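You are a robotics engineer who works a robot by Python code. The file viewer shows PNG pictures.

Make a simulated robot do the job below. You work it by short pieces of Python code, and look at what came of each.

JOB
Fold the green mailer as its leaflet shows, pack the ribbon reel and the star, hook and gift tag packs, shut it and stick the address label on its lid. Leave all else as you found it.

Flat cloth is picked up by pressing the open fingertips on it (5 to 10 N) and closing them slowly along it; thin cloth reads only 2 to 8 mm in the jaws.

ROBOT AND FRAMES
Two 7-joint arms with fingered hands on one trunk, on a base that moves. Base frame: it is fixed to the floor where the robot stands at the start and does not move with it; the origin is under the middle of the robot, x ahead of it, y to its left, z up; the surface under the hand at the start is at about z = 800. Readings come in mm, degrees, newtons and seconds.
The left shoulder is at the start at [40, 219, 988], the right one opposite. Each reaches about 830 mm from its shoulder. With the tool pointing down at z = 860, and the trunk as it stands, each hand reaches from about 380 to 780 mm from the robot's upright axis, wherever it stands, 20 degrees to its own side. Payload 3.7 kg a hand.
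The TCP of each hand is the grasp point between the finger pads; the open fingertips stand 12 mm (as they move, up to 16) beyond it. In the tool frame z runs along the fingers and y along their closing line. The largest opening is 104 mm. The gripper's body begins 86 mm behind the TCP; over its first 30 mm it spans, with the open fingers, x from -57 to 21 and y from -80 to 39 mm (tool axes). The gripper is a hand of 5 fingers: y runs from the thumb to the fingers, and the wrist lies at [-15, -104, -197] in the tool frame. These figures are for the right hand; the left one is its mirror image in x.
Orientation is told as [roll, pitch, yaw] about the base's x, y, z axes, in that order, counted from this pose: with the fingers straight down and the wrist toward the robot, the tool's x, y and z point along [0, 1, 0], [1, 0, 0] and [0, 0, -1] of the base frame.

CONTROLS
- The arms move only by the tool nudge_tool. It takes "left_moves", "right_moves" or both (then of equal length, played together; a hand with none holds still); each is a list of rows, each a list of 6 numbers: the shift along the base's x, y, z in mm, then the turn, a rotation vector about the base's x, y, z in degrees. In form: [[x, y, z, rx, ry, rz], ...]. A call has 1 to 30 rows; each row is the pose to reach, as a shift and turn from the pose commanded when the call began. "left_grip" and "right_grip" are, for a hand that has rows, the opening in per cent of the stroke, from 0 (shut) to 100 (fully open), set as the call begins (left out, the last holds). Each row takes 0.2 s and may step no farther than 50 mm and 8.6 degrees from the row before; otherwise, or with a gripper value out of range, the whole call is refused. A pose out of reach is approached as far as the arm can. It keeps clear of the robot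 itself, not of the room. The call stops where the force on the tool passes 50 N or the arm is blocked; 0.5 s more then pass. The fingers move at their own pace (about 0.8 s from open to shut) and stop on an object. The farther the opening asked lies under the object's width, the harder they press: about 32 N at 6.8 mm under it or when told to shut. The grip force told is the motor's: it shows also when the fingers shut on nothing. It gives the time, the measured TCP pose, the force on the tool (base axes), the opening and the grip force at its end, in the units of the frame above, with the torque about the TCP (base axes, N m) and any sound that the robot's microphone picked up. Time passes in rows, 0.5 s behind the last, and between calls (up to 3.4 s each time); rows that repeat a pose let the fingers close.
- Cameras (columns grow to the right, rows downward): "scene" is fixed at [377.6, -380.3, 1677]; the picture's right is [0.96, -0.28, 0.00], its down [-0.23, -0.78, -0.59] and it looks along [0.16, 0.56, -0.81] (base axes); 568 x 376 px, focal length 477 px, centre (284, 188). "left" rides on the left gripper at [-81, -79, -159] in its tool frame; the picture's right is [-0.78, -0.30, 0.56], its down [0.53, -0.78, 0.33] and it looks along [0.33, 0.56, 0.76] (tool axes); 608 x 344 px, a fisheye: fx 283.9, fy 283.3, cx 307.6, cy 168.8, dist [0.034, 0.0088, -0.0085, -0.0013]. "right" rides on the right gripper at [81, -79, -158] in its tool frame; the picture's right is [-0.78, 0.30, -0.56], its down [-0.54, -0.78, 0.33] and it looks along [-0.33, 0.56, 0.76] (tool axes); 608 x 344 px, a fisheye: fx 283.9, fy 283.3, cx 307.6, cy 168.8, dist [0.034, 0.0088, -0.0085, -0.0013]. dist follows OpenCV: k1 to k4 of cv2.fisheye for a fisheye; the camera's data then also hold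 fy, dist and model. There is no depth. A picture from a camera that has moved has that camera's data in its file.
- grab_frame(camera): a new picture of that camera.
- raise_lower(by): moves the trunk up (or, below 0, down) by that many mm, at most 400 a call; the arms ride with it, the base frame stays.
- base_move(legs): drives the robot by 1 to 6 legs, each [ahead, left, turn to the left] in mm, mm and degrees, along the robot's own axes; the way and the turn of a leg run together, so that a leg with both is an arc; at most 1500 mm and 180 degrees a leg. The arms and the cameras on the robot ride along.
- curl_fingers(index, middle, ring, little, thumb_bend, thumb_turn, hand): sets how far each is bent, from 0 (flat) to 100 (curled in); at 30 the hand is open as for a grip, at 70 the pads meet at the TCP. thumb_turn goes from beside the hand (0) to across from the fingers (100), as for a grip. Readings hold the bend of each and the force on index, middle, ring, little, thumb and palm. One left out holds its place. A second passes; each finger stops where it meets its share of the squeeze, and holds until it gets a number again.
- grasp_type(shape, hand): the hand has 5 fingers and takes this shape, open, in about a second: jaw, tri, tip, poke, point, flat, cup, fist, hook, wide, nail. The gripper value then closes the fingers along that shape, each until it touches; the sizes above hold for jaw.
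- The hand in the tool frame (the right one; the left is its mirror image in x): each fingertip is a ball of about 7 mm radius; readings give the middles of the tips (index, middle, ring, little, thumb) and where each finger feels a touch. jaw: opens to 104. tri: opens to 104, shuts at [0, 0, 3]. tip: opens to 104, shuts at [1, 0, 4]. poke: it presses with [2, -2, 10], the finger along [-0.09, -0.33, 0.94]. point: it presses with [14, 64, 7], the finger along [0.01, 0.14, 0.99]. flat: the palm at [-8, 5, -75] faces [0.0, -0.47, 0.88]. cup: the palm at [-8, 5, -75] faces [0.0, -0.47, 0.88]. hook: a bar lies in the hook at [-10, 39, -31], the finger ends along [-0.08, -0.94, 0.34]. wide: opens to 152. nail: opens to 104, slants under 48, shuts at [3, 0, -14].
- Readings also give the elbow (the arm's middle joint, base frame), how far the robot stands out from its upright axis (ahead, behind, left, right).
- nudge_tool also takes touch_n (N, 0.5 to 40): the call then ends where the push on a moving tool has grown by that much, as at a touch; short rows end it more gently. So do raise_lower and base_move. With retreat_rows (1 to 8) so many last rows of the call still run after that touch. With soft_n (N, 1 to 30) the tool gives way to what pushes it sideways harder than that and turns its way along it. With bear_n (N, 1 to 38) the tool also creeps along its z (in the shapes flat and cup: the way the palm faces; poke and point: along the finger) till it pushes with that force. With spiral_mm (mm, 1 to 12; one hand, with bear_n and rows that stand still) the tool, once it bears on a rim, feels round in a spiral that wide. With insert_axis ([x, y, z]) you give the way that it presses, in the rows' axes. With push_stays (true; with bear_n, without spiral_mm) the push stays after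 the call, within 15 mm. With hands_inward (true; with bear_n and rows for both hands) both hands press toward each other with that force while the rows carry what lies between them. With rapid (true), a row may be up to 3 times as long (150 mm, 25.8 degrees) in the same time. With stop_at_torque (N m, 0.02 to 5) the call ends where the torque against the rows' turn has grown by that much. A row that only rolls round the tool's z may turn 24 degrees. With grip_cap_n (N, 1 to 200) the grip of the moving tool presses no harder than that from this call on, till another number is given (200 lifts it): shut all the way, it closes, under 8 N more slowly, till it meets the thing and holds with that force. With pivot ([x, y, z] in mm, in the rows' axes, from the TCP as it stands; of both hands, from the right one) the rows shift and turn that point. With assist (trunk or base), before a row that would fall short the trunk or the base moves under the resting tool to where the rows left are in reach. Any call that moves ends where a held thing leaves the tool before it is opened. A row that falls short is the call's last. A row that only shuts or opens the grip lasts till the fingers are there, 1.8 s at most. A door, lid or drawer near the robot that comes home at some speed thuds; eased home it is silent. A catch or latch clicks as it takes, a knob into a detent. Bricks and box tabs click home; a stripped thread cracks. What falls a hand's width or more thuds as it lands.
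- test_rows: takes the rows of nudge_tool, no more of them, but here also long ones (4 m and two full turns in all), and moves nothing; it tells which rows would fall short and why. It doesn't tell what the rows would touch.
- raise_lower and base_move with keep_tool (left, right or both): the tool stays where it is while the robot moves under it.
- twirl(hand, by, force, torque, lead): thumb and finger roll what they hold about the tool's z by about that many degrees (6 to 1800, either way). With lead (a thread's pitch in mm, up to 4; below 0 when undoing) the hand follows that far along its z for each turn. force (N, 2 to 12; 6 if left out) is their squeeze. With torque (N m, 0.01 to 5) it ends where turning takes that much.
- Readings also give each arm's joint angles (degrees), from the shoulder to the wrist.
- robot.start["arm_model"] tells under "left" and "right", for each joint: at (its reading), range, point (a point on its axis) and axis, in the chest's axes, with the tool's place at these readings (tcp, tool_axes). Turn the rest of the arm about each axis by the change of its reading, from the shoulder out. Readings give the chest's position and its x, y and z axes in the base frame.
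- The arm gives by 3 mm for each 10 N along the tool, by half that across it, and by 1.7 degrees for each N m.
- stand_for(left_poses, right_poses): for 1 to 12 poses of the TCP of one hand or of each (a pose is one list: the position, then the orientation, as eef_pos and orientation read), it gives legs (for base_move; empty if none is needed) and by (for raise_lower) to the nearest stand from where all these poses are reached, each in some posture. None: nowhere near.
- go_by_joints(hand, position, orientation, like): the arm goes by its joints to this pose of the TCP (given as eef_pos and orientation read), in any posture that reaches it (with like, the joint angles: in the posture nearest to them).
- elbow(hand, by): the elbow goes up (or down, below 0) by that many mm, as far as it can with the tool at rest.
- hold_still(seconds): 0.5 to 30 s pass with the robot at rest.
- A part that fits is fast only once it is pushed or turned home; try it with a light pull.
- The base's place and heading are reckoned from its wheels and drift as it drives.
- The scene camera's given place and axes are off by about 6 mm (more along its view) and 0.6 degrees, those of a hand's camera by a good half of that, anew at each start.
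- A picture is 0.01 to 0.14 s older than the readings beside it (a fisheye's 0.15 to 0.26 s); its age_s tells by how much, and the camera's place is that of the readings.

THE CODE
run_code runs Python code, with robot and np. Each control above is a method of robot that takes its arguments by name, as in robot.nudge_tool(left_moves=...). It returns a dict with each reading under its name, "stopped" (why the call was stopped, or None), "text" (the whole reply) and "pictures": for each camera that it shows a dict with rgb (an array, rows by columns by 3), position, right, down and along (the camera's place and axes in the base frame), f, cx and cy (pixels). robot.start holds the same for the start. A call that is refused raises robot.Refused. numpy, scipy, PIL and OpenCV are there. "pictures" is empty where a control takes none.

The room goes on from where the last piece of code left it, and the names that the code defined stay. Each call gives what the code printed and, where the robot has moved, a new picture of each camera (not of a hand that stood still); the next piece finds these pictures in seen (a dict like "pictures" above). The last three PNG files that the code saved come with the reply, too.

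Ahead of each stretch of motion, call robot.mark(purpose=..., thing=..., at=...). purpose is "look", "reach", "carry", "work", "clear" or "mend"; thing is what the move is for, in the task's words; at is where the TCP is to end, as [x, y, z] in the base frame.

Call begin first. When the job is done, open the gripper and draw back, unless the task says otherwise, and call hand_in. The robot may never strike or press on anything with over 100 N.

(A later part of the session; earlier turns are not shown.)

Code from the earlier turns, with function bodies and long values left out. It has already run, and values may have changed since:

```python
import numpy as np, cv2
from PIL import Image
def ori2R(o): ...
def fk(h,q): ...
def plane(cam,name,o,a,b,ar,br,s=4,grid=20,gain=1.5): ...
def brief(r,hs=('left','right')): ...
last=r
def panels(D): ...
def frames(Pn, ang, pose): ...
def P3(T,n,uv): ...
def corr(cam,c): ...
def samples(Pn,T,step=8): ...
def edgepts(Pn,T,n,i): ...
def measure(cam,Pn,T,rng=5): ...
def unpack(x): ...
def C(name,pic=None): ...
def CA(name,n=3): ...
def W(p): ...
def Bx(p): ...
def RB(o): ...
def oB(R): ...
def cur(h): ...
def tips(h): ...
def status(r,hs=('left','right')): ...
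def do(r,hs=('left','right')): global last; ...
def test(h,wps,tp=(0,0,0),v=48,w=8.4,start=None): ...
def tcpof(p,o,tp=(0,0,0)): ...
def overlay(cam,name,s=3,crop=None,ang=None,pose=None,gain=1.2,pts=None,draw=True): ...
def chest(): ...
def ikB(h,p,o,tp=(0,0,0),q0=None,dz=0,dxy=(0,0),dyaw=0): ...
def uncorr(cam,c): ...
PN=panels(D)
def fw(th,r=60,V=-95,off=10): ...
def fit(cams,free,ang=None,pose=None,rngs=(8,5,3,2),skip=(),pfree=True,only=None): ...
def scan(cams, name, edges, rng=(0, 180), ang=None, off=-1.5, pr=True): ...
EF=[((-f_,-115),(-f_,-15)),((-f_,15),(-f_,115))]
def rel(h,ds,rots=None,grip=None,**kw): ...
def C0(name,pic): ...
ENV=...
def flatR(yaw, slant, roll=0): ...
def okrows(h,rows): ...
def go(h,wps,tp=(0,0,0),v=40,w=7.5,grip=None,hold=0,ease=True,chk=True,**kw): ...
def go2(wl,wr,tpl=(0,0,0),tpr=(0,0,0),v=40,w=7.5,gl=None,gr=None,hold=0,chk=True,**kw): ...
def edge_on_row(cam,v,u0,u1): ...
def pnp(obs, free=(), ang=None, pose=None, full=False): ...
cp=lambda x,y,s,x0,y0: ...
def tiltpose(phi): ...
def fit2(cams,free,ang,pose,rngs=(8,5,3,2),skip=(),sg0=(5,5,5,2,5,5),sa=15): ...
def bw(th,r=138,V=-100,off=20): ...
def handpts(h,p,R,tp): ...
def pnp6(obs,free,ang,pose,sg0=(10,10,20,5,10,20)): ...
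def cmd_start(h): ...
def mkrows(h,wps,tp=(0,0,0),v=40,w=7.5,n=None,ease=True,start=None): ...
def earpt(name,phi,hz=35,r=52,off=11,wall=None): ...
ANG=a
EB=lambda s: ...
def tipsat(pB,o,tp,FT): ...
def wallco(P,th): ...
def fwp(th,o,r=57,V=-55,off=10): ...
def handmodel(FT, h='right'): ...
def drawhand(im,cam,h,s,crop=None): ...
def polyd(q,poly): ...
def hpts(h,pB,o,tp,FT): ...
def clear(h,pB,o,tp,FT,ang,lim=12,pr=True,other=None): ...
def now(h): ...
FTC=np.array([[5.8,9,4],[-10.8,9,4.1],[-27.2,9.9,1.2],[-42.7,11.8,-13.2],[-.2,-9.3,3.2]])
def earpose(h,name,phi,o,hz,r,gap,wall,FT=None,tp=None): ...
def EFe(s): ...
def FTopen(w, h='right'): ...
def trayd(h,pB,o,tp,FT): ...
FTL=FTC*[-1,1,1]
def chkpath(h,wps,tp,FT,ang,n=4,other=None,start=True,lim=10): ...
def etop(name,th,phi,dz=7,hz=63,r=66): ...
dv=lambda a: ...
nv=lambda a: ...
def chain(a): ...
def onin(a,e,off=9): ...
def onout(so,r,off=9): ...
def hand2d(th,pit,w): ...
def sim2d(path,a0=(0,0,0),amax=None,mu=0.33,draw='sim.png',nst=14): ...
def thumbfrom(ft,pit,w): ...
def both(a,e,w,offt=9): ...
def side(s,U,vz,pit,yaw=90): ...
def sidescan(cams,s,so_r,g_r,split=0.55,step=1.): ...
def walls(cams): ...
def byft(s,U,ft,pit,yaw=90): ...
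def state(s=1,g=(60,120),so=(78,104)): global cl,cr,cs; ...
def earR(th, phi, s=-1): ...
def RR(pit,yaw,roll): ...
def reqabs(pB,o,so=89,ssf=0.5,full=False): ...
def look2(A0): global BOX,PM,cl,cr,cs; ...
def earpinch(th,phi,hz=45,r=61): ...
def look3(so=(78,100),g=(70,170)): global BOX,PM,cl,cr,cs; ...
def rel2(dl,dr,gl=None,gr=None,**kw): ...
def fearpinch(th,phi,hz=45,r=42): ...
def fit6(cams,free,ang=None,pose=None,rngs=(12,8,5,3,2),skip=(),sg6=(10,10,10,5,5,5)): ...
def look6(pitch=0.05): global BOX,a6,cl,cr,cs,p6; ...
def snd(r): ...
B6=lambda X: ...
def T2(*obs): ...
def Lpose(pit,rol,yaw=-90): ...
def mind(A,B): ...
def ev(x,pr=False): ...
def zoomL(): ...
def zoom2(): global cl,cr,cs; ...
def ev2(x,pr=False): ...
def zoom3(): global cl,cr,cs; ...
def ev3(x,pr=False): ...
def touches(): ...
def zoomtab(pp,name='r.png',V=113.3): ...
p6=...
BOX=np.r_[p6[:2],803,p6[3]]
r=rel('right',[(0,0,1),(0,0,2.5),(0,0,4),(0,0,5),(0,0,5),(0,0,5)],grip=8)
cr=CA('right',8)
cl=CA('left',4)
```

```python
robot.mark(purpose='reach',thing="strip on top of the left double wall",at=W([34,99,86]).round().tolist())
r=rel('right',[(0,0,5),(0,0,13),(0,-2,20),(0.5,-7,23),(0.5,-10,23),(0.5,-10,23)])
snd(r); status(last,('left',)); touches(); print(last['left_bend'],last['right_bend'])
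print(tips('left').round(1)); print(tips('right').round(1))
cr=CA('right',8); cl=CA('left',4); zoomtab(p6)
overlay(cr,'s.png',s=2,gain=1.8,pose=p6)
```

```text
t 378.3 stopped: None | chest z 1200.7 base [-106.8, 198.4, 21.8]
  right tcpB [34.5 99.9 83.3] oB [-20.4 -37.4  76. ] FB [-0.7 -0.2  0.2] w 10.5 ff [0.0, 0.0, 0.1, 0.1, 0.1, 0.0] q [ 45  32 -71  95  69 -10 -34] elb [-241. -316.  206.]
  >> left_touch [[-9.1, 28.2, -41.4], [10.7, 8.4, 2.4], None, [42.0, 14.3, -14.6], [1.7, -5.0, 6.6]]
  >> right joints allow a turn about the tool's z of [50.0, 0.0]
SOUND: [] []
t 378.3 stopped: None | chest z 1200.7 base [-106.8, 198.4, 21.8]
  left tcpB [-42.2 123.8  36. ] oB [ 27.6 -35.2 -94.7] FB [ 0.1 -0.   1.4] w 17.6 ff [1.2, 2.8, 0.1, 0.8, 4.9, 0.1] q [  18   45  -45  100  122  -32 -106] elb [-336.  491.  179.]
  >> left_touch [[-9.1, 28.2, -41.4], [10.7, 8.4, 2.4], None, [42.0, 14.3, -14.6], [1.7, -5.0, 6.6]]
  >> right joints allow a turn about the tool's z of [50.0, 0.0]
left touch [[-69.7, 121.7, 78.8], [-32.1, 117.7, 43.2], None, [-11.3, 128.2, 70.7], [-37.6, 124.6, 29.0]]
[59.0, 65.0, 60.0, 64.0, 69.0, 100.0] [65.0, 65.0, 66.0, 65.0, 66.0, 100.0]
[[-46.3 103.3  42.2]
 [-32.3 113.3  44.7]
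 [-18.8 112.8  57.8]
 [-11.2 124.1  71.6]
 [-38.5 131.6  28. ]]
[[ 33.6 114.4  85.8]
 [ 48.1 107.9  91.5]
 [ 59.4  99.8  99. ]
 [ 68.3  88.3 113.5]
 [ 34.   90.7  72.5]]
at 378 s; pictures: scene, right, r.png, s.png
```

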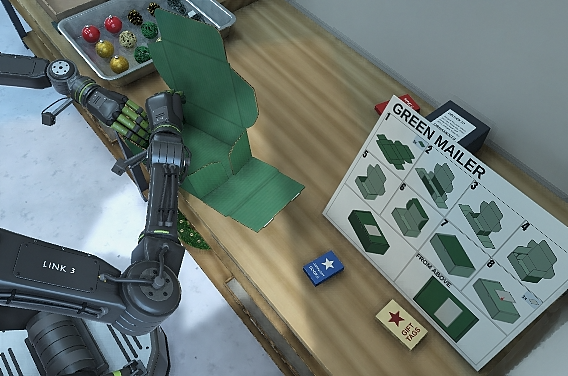

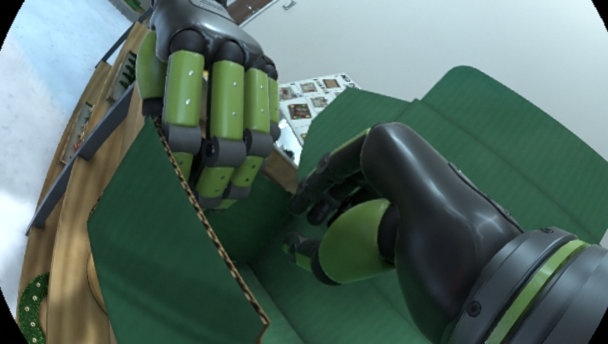

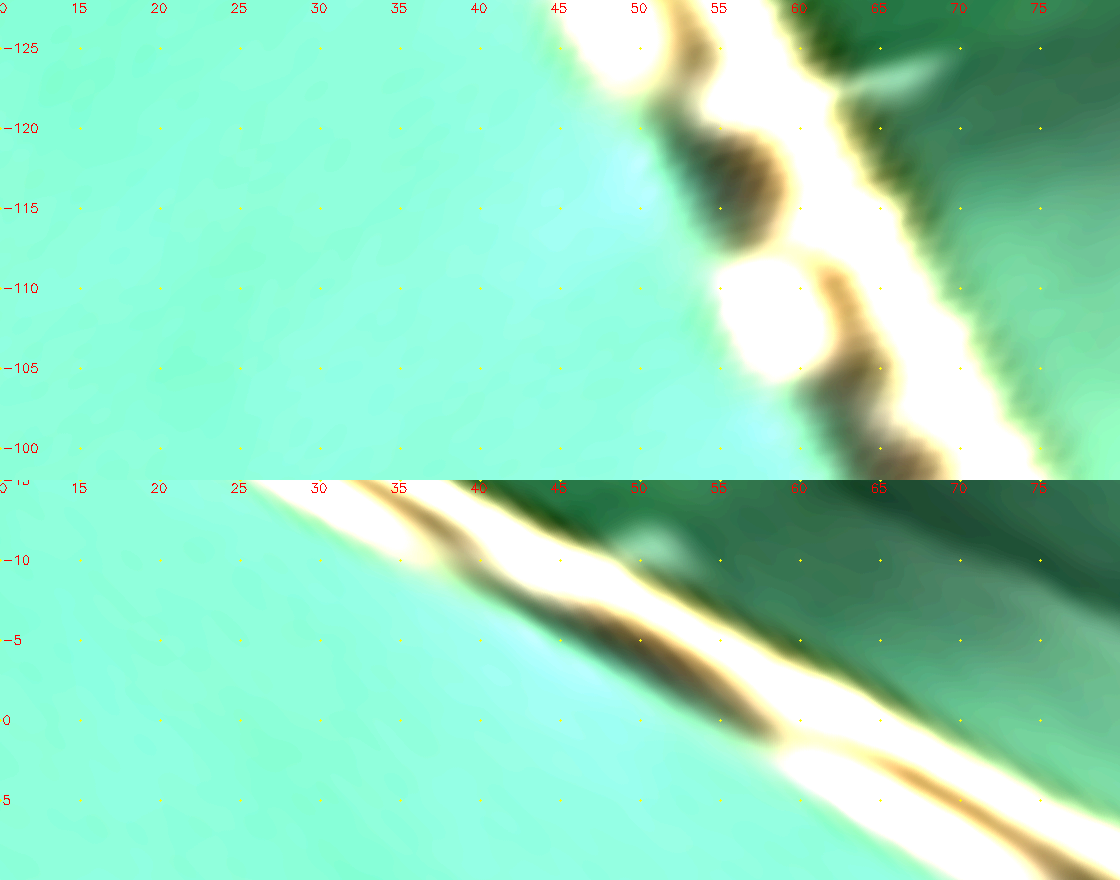

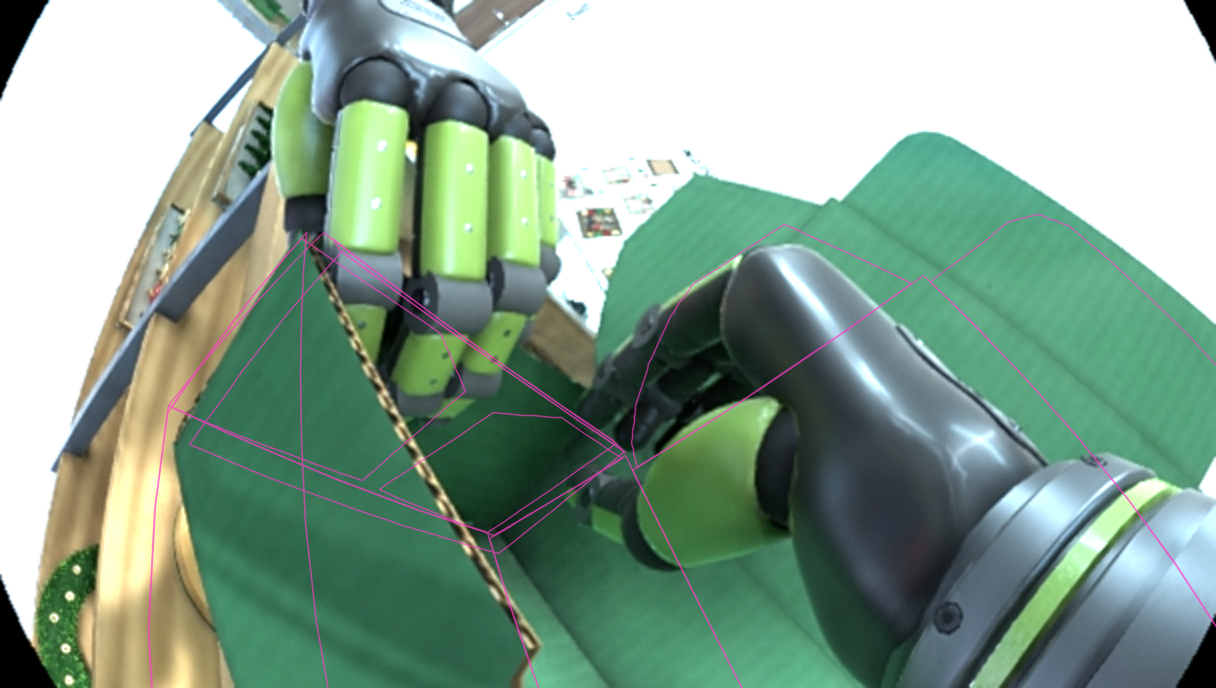

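```python
cr=CA('right',6); cl=CA('left',4); cs=CA('scene')
best=None
for y0,r0 in((30,-4),(32,-7),(28,-6)):
    a7,p7=fit6([cl,cr,cs],['back'],pose=np.r_[372,333,803+abs(r0)*2.1,y0,0,r0],rngs=(16,12,8,5,3,2),skip=('ebL','efL','siL','ssL','soL','front','efR','ebR','soR','ssR','siR'),sg6=(20,20,20,8,3,8))
ANG['back']=a7['back']
overlay(cr,'s.png',s=2,gain=1.8,pose=p7)
overlay(cl,'l.png',s=4,gain=2.2,crop=(200,60,460,340),pose=p7)
overlay(cs,'r.png',s=4,gain=1.6,crop=(60,0,320,270),pose=p7)
```

```text
n [11, 16, 68] med 0.17 [373.4 347.5 826.1  32.7  -1.2 -11.8] {'back': 86.0}
n [11, 16, 68] med 0.17 [373.4 347.5 826.1  32.7  -1.2 -11.8] {'back': 86.0}
n [11, 16, 68] med 0.17 [373.4 347.5 826.1  32.7  -1.2 -11.8] {'back': 86.0}
at 378 s; pictures: s.png, l.png, r.png
```

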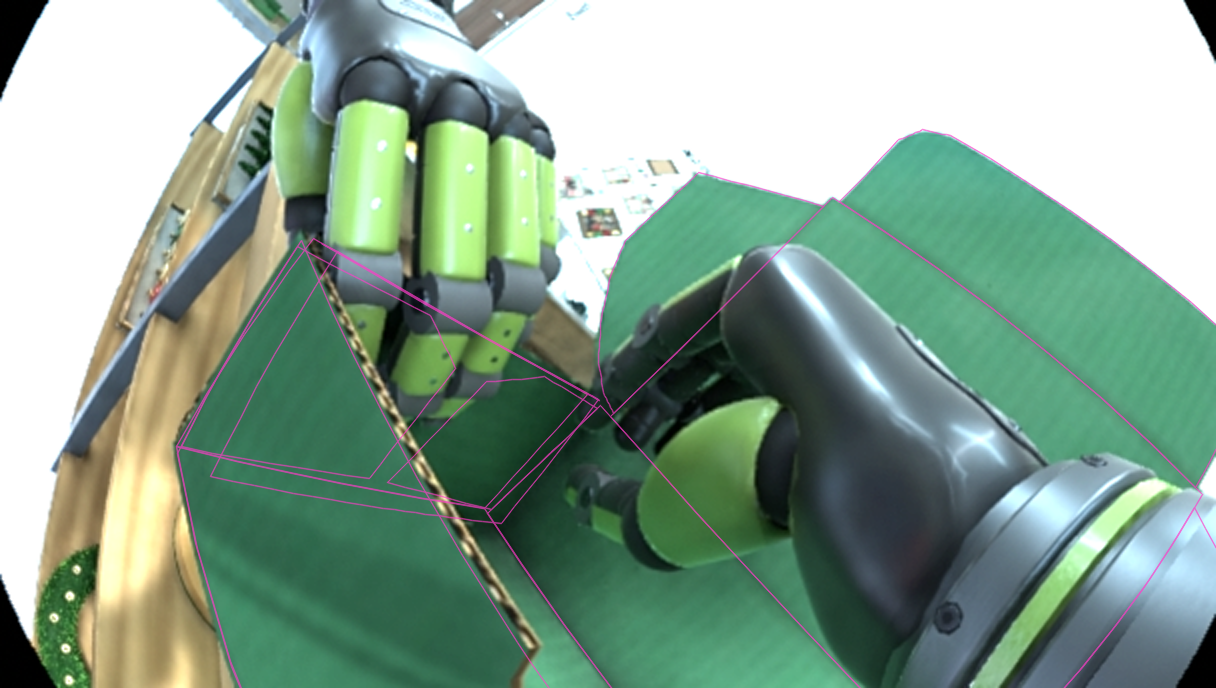

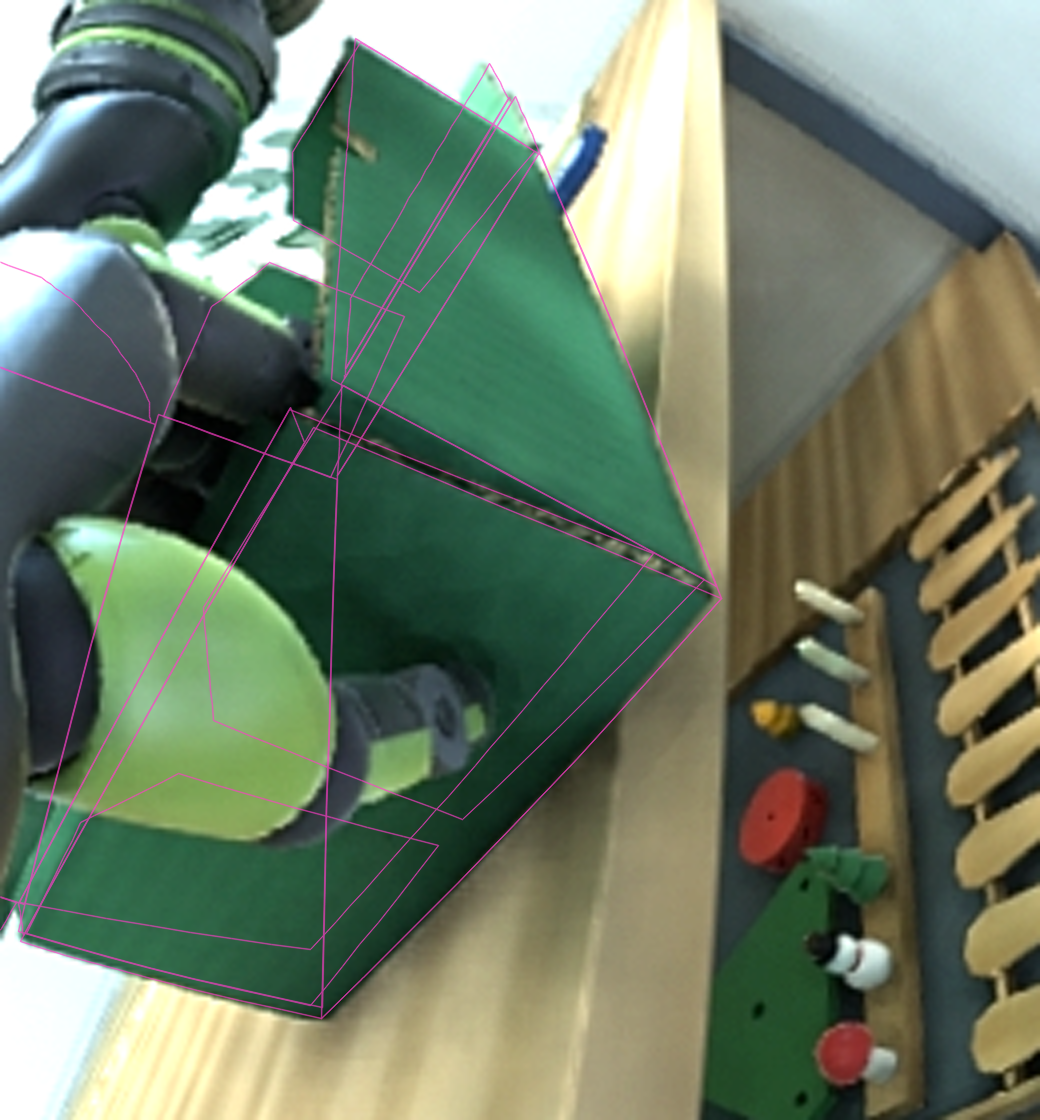

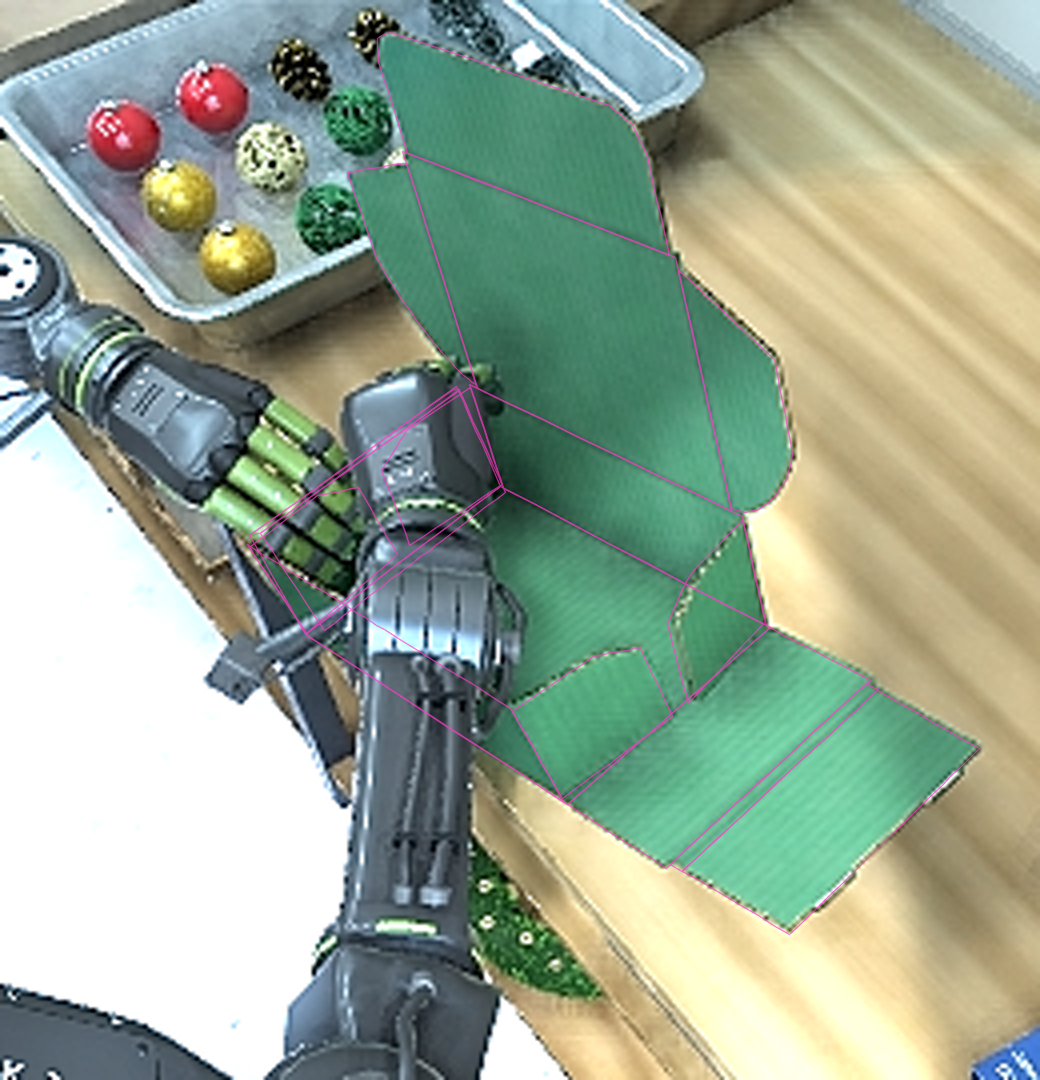

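```python
cr=CA('right',12); zoomtab(p7)
Rm,tm=frames(PN,{},p7)['base']
for h in ('left','right'):
    p,R=cur(h); print(h,((p+np.array(last[h+'_fingertips'])@R.T-tm)@Rm).round(1))
    T=r.get(h+'_touch')
    if T: print([None if t is None else ((p+R@np.array(t)-tm)@Rm).round(1).tolist() for t in T])
im=np.clip(cr['rgb'][240:290,200:280]*4.0,0,255).astype(np.uint8)
Image.fromarray(cv2.resize(im,None,fx=14,fy=14,interpolation=cv2.INTER_CUBIC)).save('s.png')
cs=CA('scene',10)
im=np.clip(cs['rgb'][175:245,245:315]*1.3,0,255).astype(np.uint8)
Image.fromarray(cv2.resize(im,None,fx=14,fy=14,interpolation=cv2.INTER_CUBIC)).save('l.png')
```

```text
left [[-52.5 100.7  41.7]
 [-37.  107.6  45.4]
 [-23.6 102.4  57.4]
 [-13.9 109.3  72.7]
 [-40.6 129.7  33. ]]
[[-71.9, 114.6, 82.5], [-36.2, 112.2, 44.8], None, [-13.3, 113.5, 72.7], [-40.7, 122.6, 32.6]]
right [[ 29.   90.1  82.3]
 [ 42.4  80.3  85.8]
 [ 52.3  69.2  90.9]
 [ 59.6  53.7 102.3]
 [ 25.3  69.8  64.5]]
at 378 s; pictures: r.png, s.png, l.png
```

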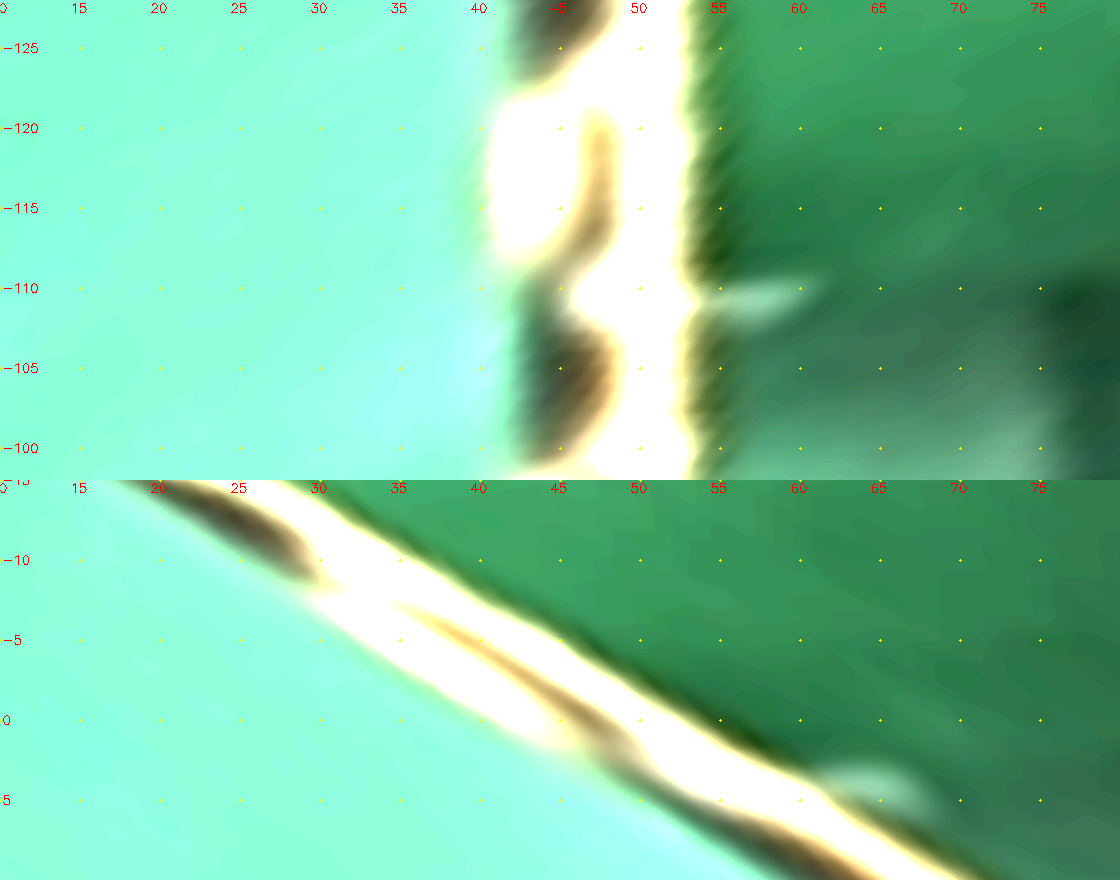

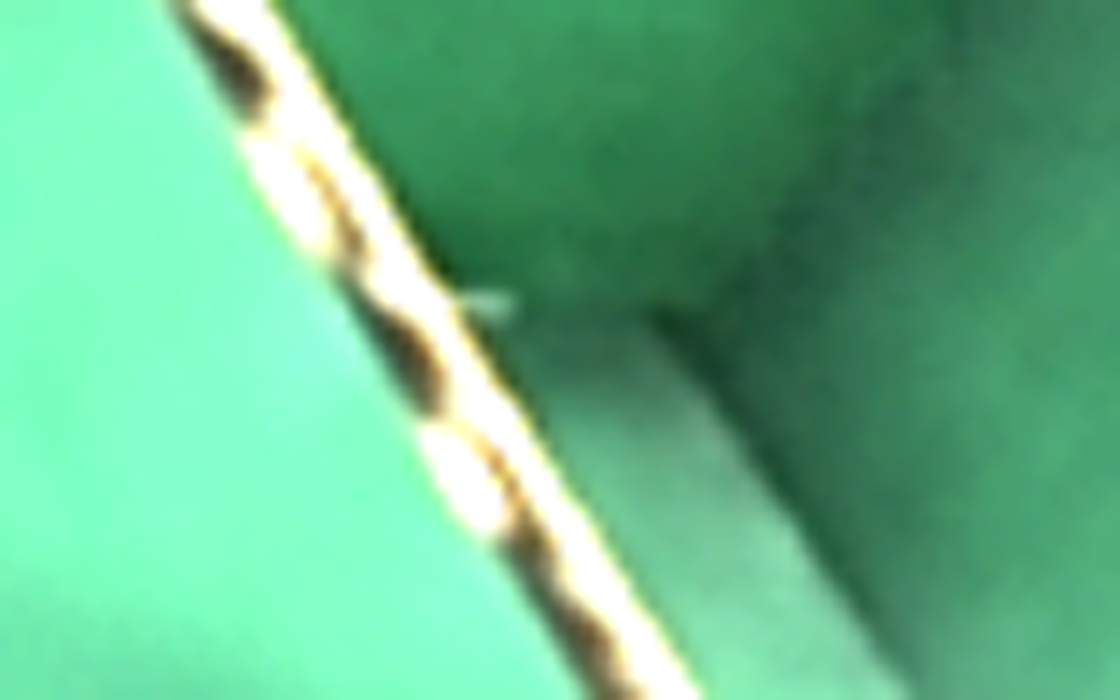

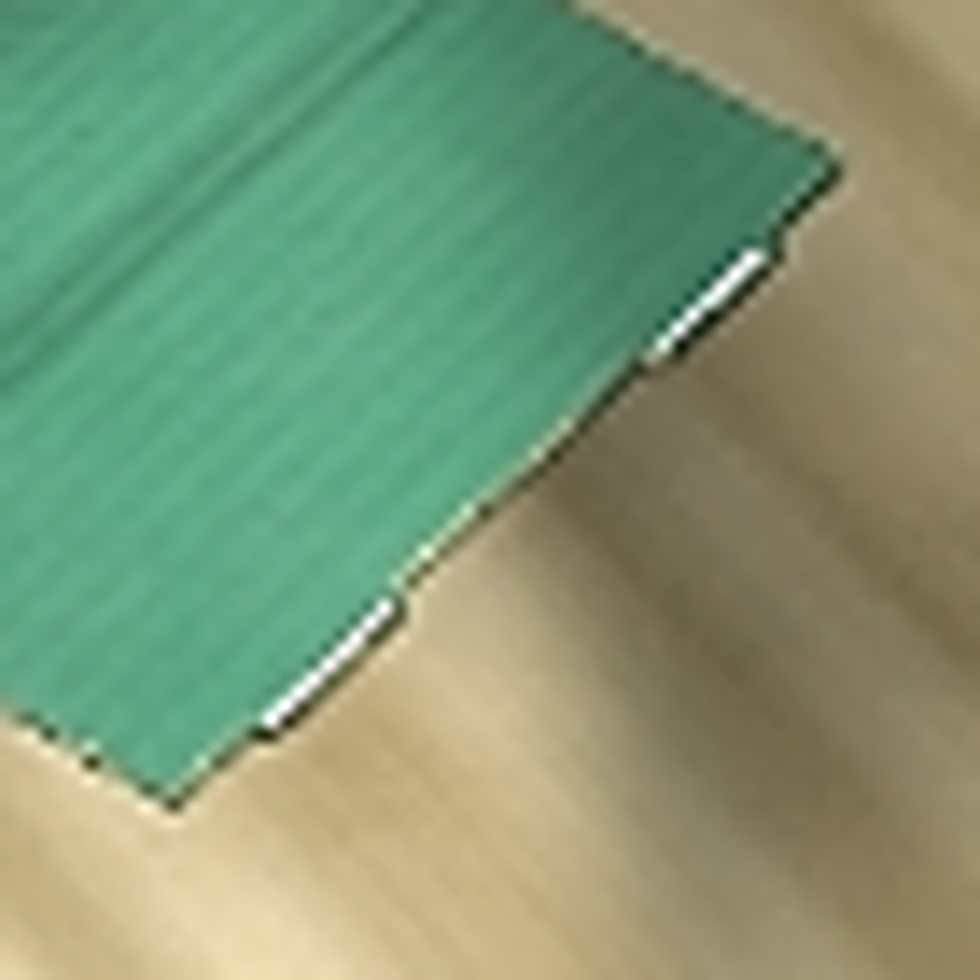

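```python
BOXs=BOX.copy(); BOX=p7.copy(); r_=scan([cl,cr,cs],'front',EF,(76,100)); BOX=BOXs
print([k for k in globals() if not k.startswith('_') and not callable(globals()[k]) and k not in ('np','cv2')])
print(FTC,FTL)
print(ENV)
print(robot.start['arm_model']['right'])
```

```text
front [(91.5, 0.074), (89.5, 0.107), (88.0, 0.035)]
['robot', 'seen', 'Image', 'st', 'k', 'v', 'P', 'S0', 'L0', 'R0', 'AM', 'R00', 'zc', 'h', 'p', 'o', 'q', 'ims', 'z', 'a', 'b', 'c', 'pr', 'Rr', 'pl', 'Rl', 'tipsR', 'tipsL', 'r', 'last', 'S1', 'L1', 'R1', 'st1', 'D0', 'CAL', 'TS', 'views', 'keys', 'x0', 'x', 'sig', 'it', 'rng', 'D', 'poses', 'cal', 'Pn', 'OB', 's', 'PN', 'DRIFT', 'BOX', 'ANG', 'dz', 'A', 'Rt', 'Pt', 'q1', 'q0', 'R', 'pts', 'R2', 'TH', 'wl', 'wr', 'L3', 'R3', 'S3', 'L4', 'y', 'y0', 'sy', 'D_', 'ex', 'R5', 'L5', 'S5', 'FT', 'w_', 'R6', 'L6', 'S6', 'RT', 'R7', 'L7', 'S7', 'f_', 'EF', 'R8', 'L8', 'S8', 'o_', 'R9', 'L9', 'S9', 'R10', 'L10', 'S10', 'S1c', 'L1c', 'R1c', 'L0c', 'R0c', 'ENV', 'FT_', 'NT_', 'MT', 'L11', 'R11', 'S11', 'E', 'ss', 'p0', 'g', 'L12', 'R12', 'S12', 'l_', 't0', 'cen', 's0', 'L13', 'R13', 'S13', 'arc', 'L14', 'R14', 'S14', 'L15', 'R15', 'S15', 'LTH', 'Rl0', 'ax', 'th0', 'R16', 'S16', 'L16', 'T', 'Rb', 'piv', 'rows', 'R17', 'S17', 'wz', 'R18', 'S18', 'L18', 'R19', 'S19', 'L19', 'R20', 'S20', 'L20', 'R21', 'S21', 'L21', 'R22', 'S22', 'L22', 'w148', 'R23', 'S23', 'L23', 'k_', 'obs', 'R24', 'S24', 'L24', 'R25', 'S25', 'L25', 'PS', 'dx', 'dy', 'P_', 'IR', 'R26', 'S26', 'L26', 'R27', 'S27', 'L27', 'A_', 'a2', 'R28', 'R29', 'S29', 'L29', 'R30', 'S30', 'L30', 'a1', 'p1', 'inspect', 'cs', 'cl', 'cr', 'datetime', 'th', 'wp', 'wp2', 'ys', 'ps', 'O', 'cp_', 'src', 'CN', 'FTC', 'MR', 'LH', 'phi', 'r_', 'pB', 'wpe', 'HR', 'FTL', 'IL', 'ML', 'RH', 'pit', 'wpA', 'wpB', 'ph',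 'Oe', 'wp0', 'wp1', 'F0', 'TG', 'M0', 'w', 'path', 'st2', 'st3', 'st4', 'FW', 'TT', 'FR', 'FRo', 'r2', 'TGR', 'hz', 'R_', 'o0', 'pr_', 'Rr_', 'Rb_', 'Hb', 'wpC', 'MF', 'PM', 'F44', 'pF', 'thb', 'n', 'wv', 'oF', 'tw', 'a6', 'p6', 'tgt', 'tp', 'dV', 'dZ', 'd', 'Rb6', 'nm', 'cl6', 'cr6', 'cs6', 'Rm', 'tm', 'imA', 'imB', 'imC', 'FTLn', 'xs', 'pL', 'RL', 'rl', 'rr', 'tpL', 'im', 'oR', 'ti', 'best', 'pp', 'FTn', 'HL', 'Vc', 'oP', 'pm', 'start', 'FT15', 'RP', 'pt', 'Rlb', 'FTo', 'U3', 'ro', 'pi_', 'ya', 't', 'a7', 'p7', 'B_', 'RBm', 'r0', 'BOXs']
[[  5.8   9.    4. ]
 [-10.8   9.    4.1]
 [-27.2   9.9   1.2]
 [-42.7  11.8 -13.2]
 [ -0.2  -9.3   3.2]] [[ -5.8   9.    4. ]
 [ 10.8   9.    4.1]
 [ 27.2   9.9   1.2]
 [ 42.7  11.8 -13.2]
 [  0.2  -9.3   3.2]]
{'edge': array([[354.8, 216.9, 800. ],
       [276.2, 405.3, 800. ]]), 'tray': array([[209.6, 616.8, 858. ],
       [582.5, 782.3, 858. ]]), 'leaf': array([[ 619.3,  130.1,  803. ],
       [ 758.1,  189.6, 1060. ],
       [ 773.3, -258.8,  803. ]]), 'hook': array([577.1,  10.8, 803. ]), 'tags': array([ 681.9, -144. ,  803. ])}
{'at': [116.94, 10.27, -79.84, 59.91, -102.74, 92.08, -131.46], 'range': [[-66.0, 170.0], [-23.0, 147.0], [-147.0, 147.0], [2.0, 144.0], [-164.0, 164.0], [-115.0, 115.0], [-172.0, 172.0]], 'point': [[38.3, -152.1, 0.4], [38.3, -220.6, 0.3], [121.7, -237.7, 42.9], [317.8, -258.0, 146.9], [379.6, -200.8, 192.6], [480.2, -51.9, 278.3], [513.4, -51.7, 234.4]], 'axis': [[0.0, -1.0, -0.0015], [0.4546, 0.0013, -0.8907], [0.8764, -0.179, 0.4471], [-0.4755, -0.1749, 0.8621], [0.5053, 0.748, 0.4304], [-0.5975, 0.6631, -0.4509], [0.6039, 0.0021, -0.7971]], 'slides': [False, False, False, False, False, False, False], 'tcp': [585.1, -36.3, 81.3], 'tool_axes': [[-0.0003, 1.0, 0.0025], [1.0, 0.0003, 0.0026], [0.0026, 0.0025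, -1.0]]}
at 378 s; pictures: none, as the robot has not moved
```

```python
robot.mark(purpose='mend',thing="green mailer (let it settle flat)",at=cur('left')[0].round().tolist())
r=do(robot.curl_fingers(index=40,ring=50,little=35,hand='left'))
snd(r); touches(); print(last['left_bend'])
def look7(p0=None,sg=(20,20,20,8,3,8),extra=()):
    global cl,cr,cs,p7,a7
    cr=CA('right',6); cl=CA('left',4); cs=CA('scene')
    a7,p7=fit6([cl,cr,cs],['back'],pose=p7 if p0 is None else p0,rngs=(16,12,8,5,3,2),skip=('ebL','efL','siL','ssL','soL','front','efR','ebR')+tuple(extra),sg6=sg)
    ANG['back']=a7['back']
    overlay(cr,'s.png',s=2,gain=1.8,pose=p7)
    overlay(cl,'l.png',s=4,gain=2.2,crop=(200,60,460,340),pose=p7)
    overlay(cs,'r.png',s=4,gain=1.6,crop=(60,0,320,270),pose=p7)
look7(np.r_[372,347,806,32,0,-2])
```

```text
t 380.4 stopped: None | chest z 1200.7 base [-106.8, 198.4, 21.8]
  left tcpB [-43.9 123.6  36.6] oB [ 27.7 -35.3 -94.7] FB [-0.5  1.  -0.3] w 45.5 ff [0.1, 2.7, 0.0, 0.0, 2.7, 0.1] q [  18   45  -45  100  122  -32 -106] elb [-338.  495.  179.]
  right tcpB [34.6 99.7 83.2] oB [-20.4 -37.3  75.8] FB [-0.2 -0.8  0.2] w 10.5 ff [0.0, 0.1, 0.0, 0.1, 0.1, 0.0] q [ 45  32 -71  95  69 -10 -34] elb [-242. -317.  207.]
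  >> left_mean force [0.18, -0.04, 0.51]
  >> left_touch [None, [8.3, 7.5, 0.8], None, None, [2.2, -10.7, 6.0]]
  >> right_mean force [-0.15, -0.17, -0.11]
SOUND: [] []
left touch [None, [-36.6, 118.7, 43.5], None, None, [-38.7, 129.5, 26.9]]
[41.0, 66.0, 49.0, 37.0, 62.0, 100.0]
n [1, 12, 113] med 0.14 [374.5 363.8 802.9  40.    0.1   0.3] {'back': 86.4}
at 380 s; pictures: scene, left, s.png, l.png, r.png
```

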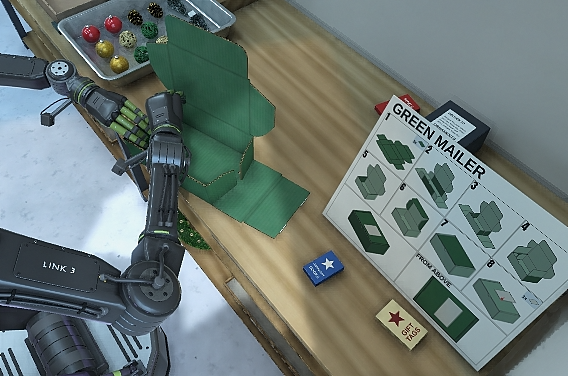

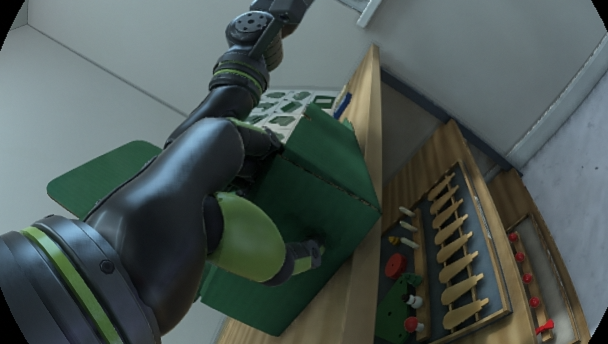

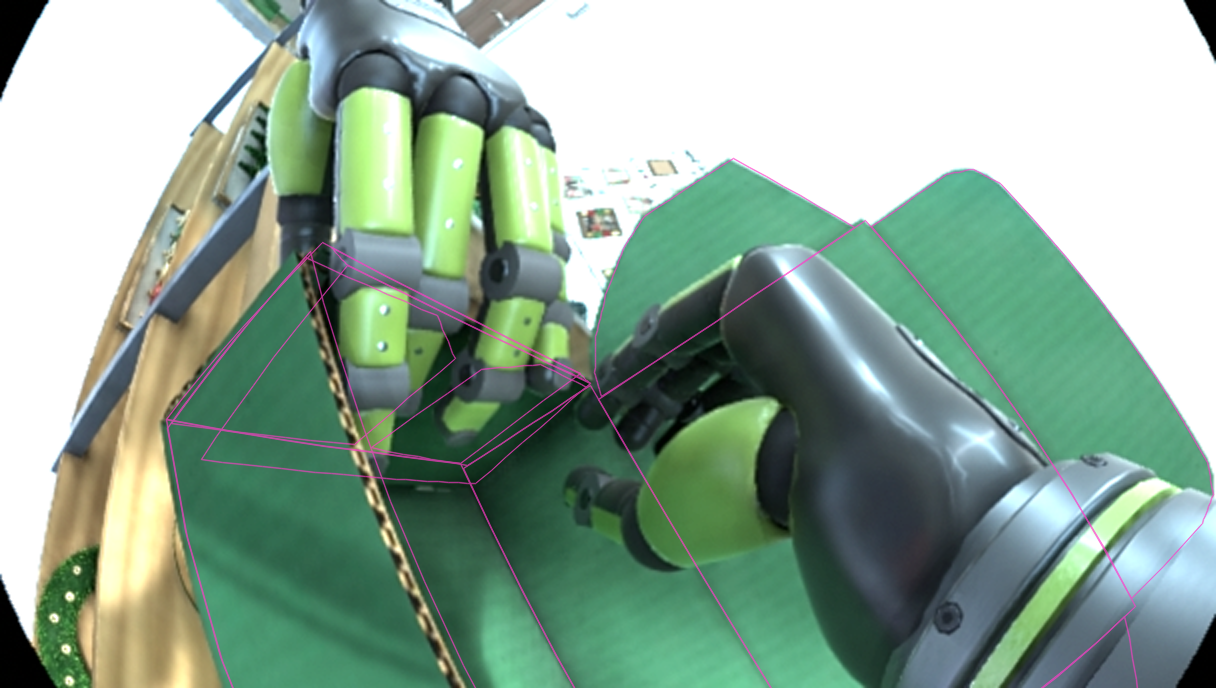

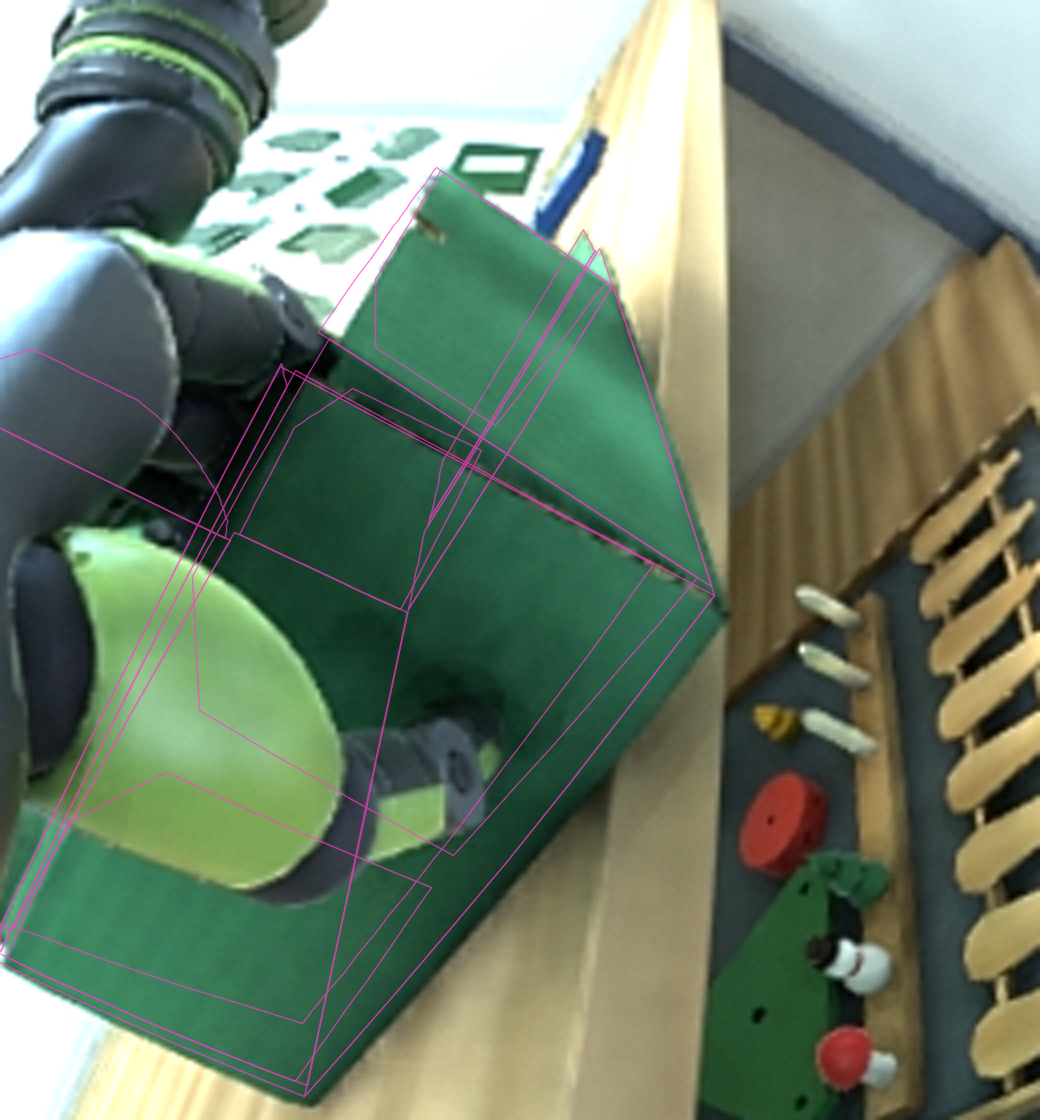

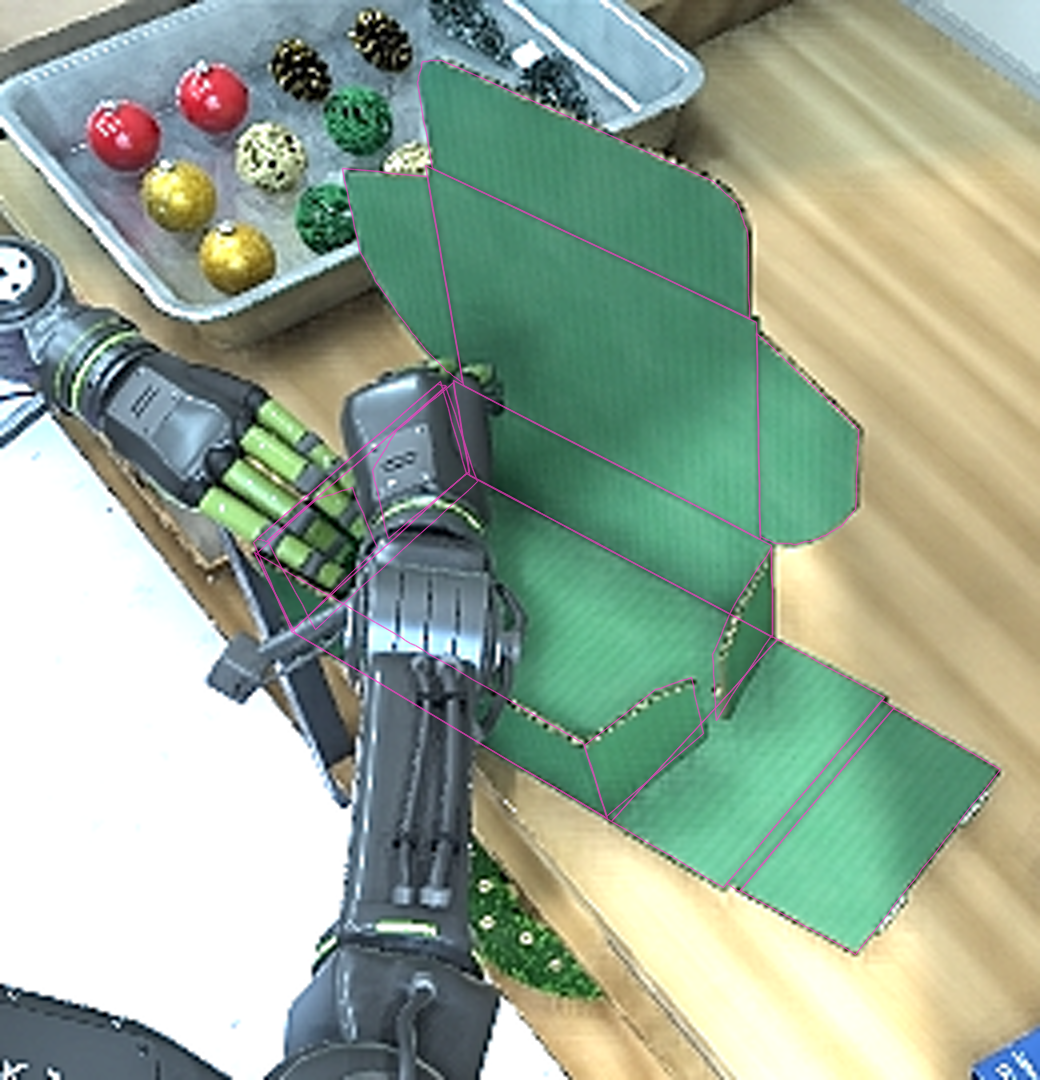

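```python
p6=p7.copy(); BOX=np.r_[p6[:2],803,p6[3]]
ANG['front']=scan([cl,cr,cs],'front',EF,(76,100))[1][0]
ANG.update(soL=89,ssL=55,siL=113)
status(last); touches(); print(tips('left').round(1)); print(tips('right').round(1))
FW=FTopen(50,'right'); print(FW)
for o in ([0,-35,70],[0,-35,62],[0,-30,70],[-8,-33,70]):
    R=ori2R(o); off=R@(FW[4]-FW[0]); th=np.array([14,95,0])+off; th[2]=7.5
    print(o,th.round(),tipsat(th,o,FW[4],FW).round().tolist())
    clear('right',th,o,FW[4],FW,{},lim=14,other=now('left')); print(ikB('right',th,o,FW[4]))
```

```text
front [(89.0, 0.047), (85.0, 0.088), (87.0, 0.046)]
t 380.4 stopped: None | chest z 1200.7 base [-106.8, 198.4, 21.8]
  left tcpB [-42.4 119.9  36.6] oB [  27.7  -35.3 -111.3] FB [-0.2  1.1 -0.3] w 45.5 ff [0.1, 2.7, 0.0, 0.0, 2.7, 0.1] q [  18   45  -45  100  122  -32 -106] elb [-218.  560.  179.]
  right tcpB [26.  74.5 83.2] oB [-20.4 -37.3  59.2] FB [-0.4 -0.7  0.2] w 10.5 ff [0.0, 0.1, 0.0, 0.1, 0.1, 0.0] q [ 45  32 -71  95  69 -10 -34] elb [-358. -246.  207.]
  >> left_mean force [0.18, -0.04, 0.51]
  >> left_touch [None, [8.3, 7.5, 0.8], None, None, [2.2, -10.7, 6.0]]
  >> right_mean force [-0.15, -0.17, -0.11]
left touch [None, [-36.8, 113.1, 43.5], None, None, [-35.7, 124.0, 26.9]]
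[[-58.2  84.1  57.4]
 [-35.7 107.6  43.8]
 [-28.   91.3  65.2]
 [-23.7  87.3  94.2]
 [-36.8 130.1  26.5]]
[[ 29.3  88.7  85.6]
 [ 41.4  78.3  91.4]
 [ 49.8  67.3  98.9]
 [ 55.1  53.7 113.4]
 [ 22.9  65.8  72.4]]
[[  6.   32.    7.9]
 [-11.   32.    8.2]
 [-27.5  33.    4. ]
 [-43.   32.8 -11.3]
 [  0.  -33.    6.5]]
[0, -35, 70] [ 1. 42.  8.] [[14.0, 95.0, 44.0], [30.0, 89.0, 43.0], [45.0, 82.0, 47.0], [56.0, 68.0, 60.0], [1.0, 42.0, 8.0]]
[ 1 42  8] [  0 -35  70] {'base': (0, 'T3', 'in', [1, 42]), 'siL': (1, 'I3', 'out', [14, 248]), 'hand': (15, 'I1', 'L3'), 'table': (3, 'T3')}
q [ 40  18 -49  65 112 -57 -84] err 0.0 elbow [-331. -180.  173.] wrist [ -45. -128.  134.]
[0, -35, 62] [-6. 44.  8.] [[14.0, 95.0, 44.0], [29.0, 87.0, 43.0], [43.0, 78.0, 47.0], [52.0, 63.0, 60.0], [-6.0, 44.0, 8.0]]
[-6 44  8] [  0 -35  62] {'base': (0, 'T3', 'in', [-6, 44]), 'siL': (1, 'I3', 'out', [14, 248]), 'hand': (12, 'I1', 'L3'), 'table': (3, 'T3')}
q [ 37  22 -51  75 108 -46 -76] err 0.0 elbow [-356. -195.  165.] wrist [ -75. -117.  134.]
[0, -30, 70] [ 0. 39.  8.] [[14.0, 95.0, 39.0], [30.0, 89.0, 39.0], [45.0, 83.0, 43.0], [57.0, 70.0, 56.0], [0.0, 39.0, 8.0]]
[ 0 39  8] [  0 -30  70] {'base': (0, 'T3', 'in', [0, 39]), 'siL': (0, 'I3', 'out', [14, 252]), 'hand': (15, 'I1', 'L3'), 'table': (3, 'T3')}
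q [ 43  19 -54  67 109 -55 -78] err 0.0 elbow [-325. -189.  184.] wrist [ -42. -120.  148.]
[-8, -33, 70] [ 0. 41.  8.] [[14.0, 95.0, 41.0], [29.0, 88.0, 43.0], [43.0, 80.0, 49.0], [52.0, 67.0, 63.0], [0.0, 41.0, 8.0]]
[ 0 41  8] [ -8 -33  70] {'base': (0, 'T3', 'in', [0, 41]), 'siL': (1, 'I3', 'out', [14, 250]), 'hand': (7, 'I1', 'L3'), 'table': (3, 'T3')}
q [ 38  22 -52  75 107 -46 -82] err 0.0 elbow [-351. -197.  169.] wrist [ -71. -115.  140.]
at 380 s; pictures: none, as the robot has not moved
```

```python
FW=FTopen(34,'right'); o=[0,-35,70]; R=ori2R(o); th=np.array([16,95,0])+R@(FW[4]-FW[0]); th[2]=7.5
fw=np.array([np.cos(np.radians(70)),np.sin(np.radians(70)),0])
wp=[(th+[6,-6,45],[-8,-36,66]),(th+[0,-1,14],o),(th+[0,0,2],o)]
chkpath('right',wp,FW[4],FW,{},other=now('left'))
robot.mark(purpose='reach',thing="floor of the green mailer (hold it down)",at=tcpof(th,o,FW[4]))
r=go('right',wp,tp=FW[4],v=25,w=6,grip=22)
print(tips('right').round(1)); touches()
```

```text
[14 49 52] [ -8 -36  66] {'hand': (28, 'I2', 'L3')}
[ 8 54 22] [  0 -35  70] {'hand': (17, 'I1', 'L3'), 'siL': (3, 'I3', 'out', [16, 243])}
[ 8 55 10] [  0 -35  70] {'siL': (0, 'I3', 'out', [16, 255]), 'hand': (16, 'I1', 'L3'), 'base': (2, 'T3', 'in', [8, 55]), 'table': (5, 'T3')}
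t 382.9 stopped: None | chest z 1199.4 base [-106.8, 198.4, 21.8]
  right tcpB [13.1 70.1 30.7] oB [ -0.3 -35.3  70.2] FB [ 0.6 -0.8 -0.5] w 31.4 ff [0.0, 0.1, 0.0, 0.1, 0.0, 0.1] q [ 45  20 -60  64 123 -52 -88] elb [-323. -192.  190.]
  >> left_touch [None, [11.5, 9.1, 1.1], None, None, [2.2, -7.4, 4.7]]
  >> right joints allow a turn about the tool's z of [30.0, -90.0]
[[15.2 92.7 41.8]
 [30.6 87.5 41.5]
 [44.6 79.9 45.3]
 [57.8 69.2 55.2]
 [ 7.2 52.1 13.2]]
left touch [None, [-33.9, 111.4, 45.6], None, None, [-36.6, 122.3, 30.0]]
at 383 s; pictures: scene, right
```

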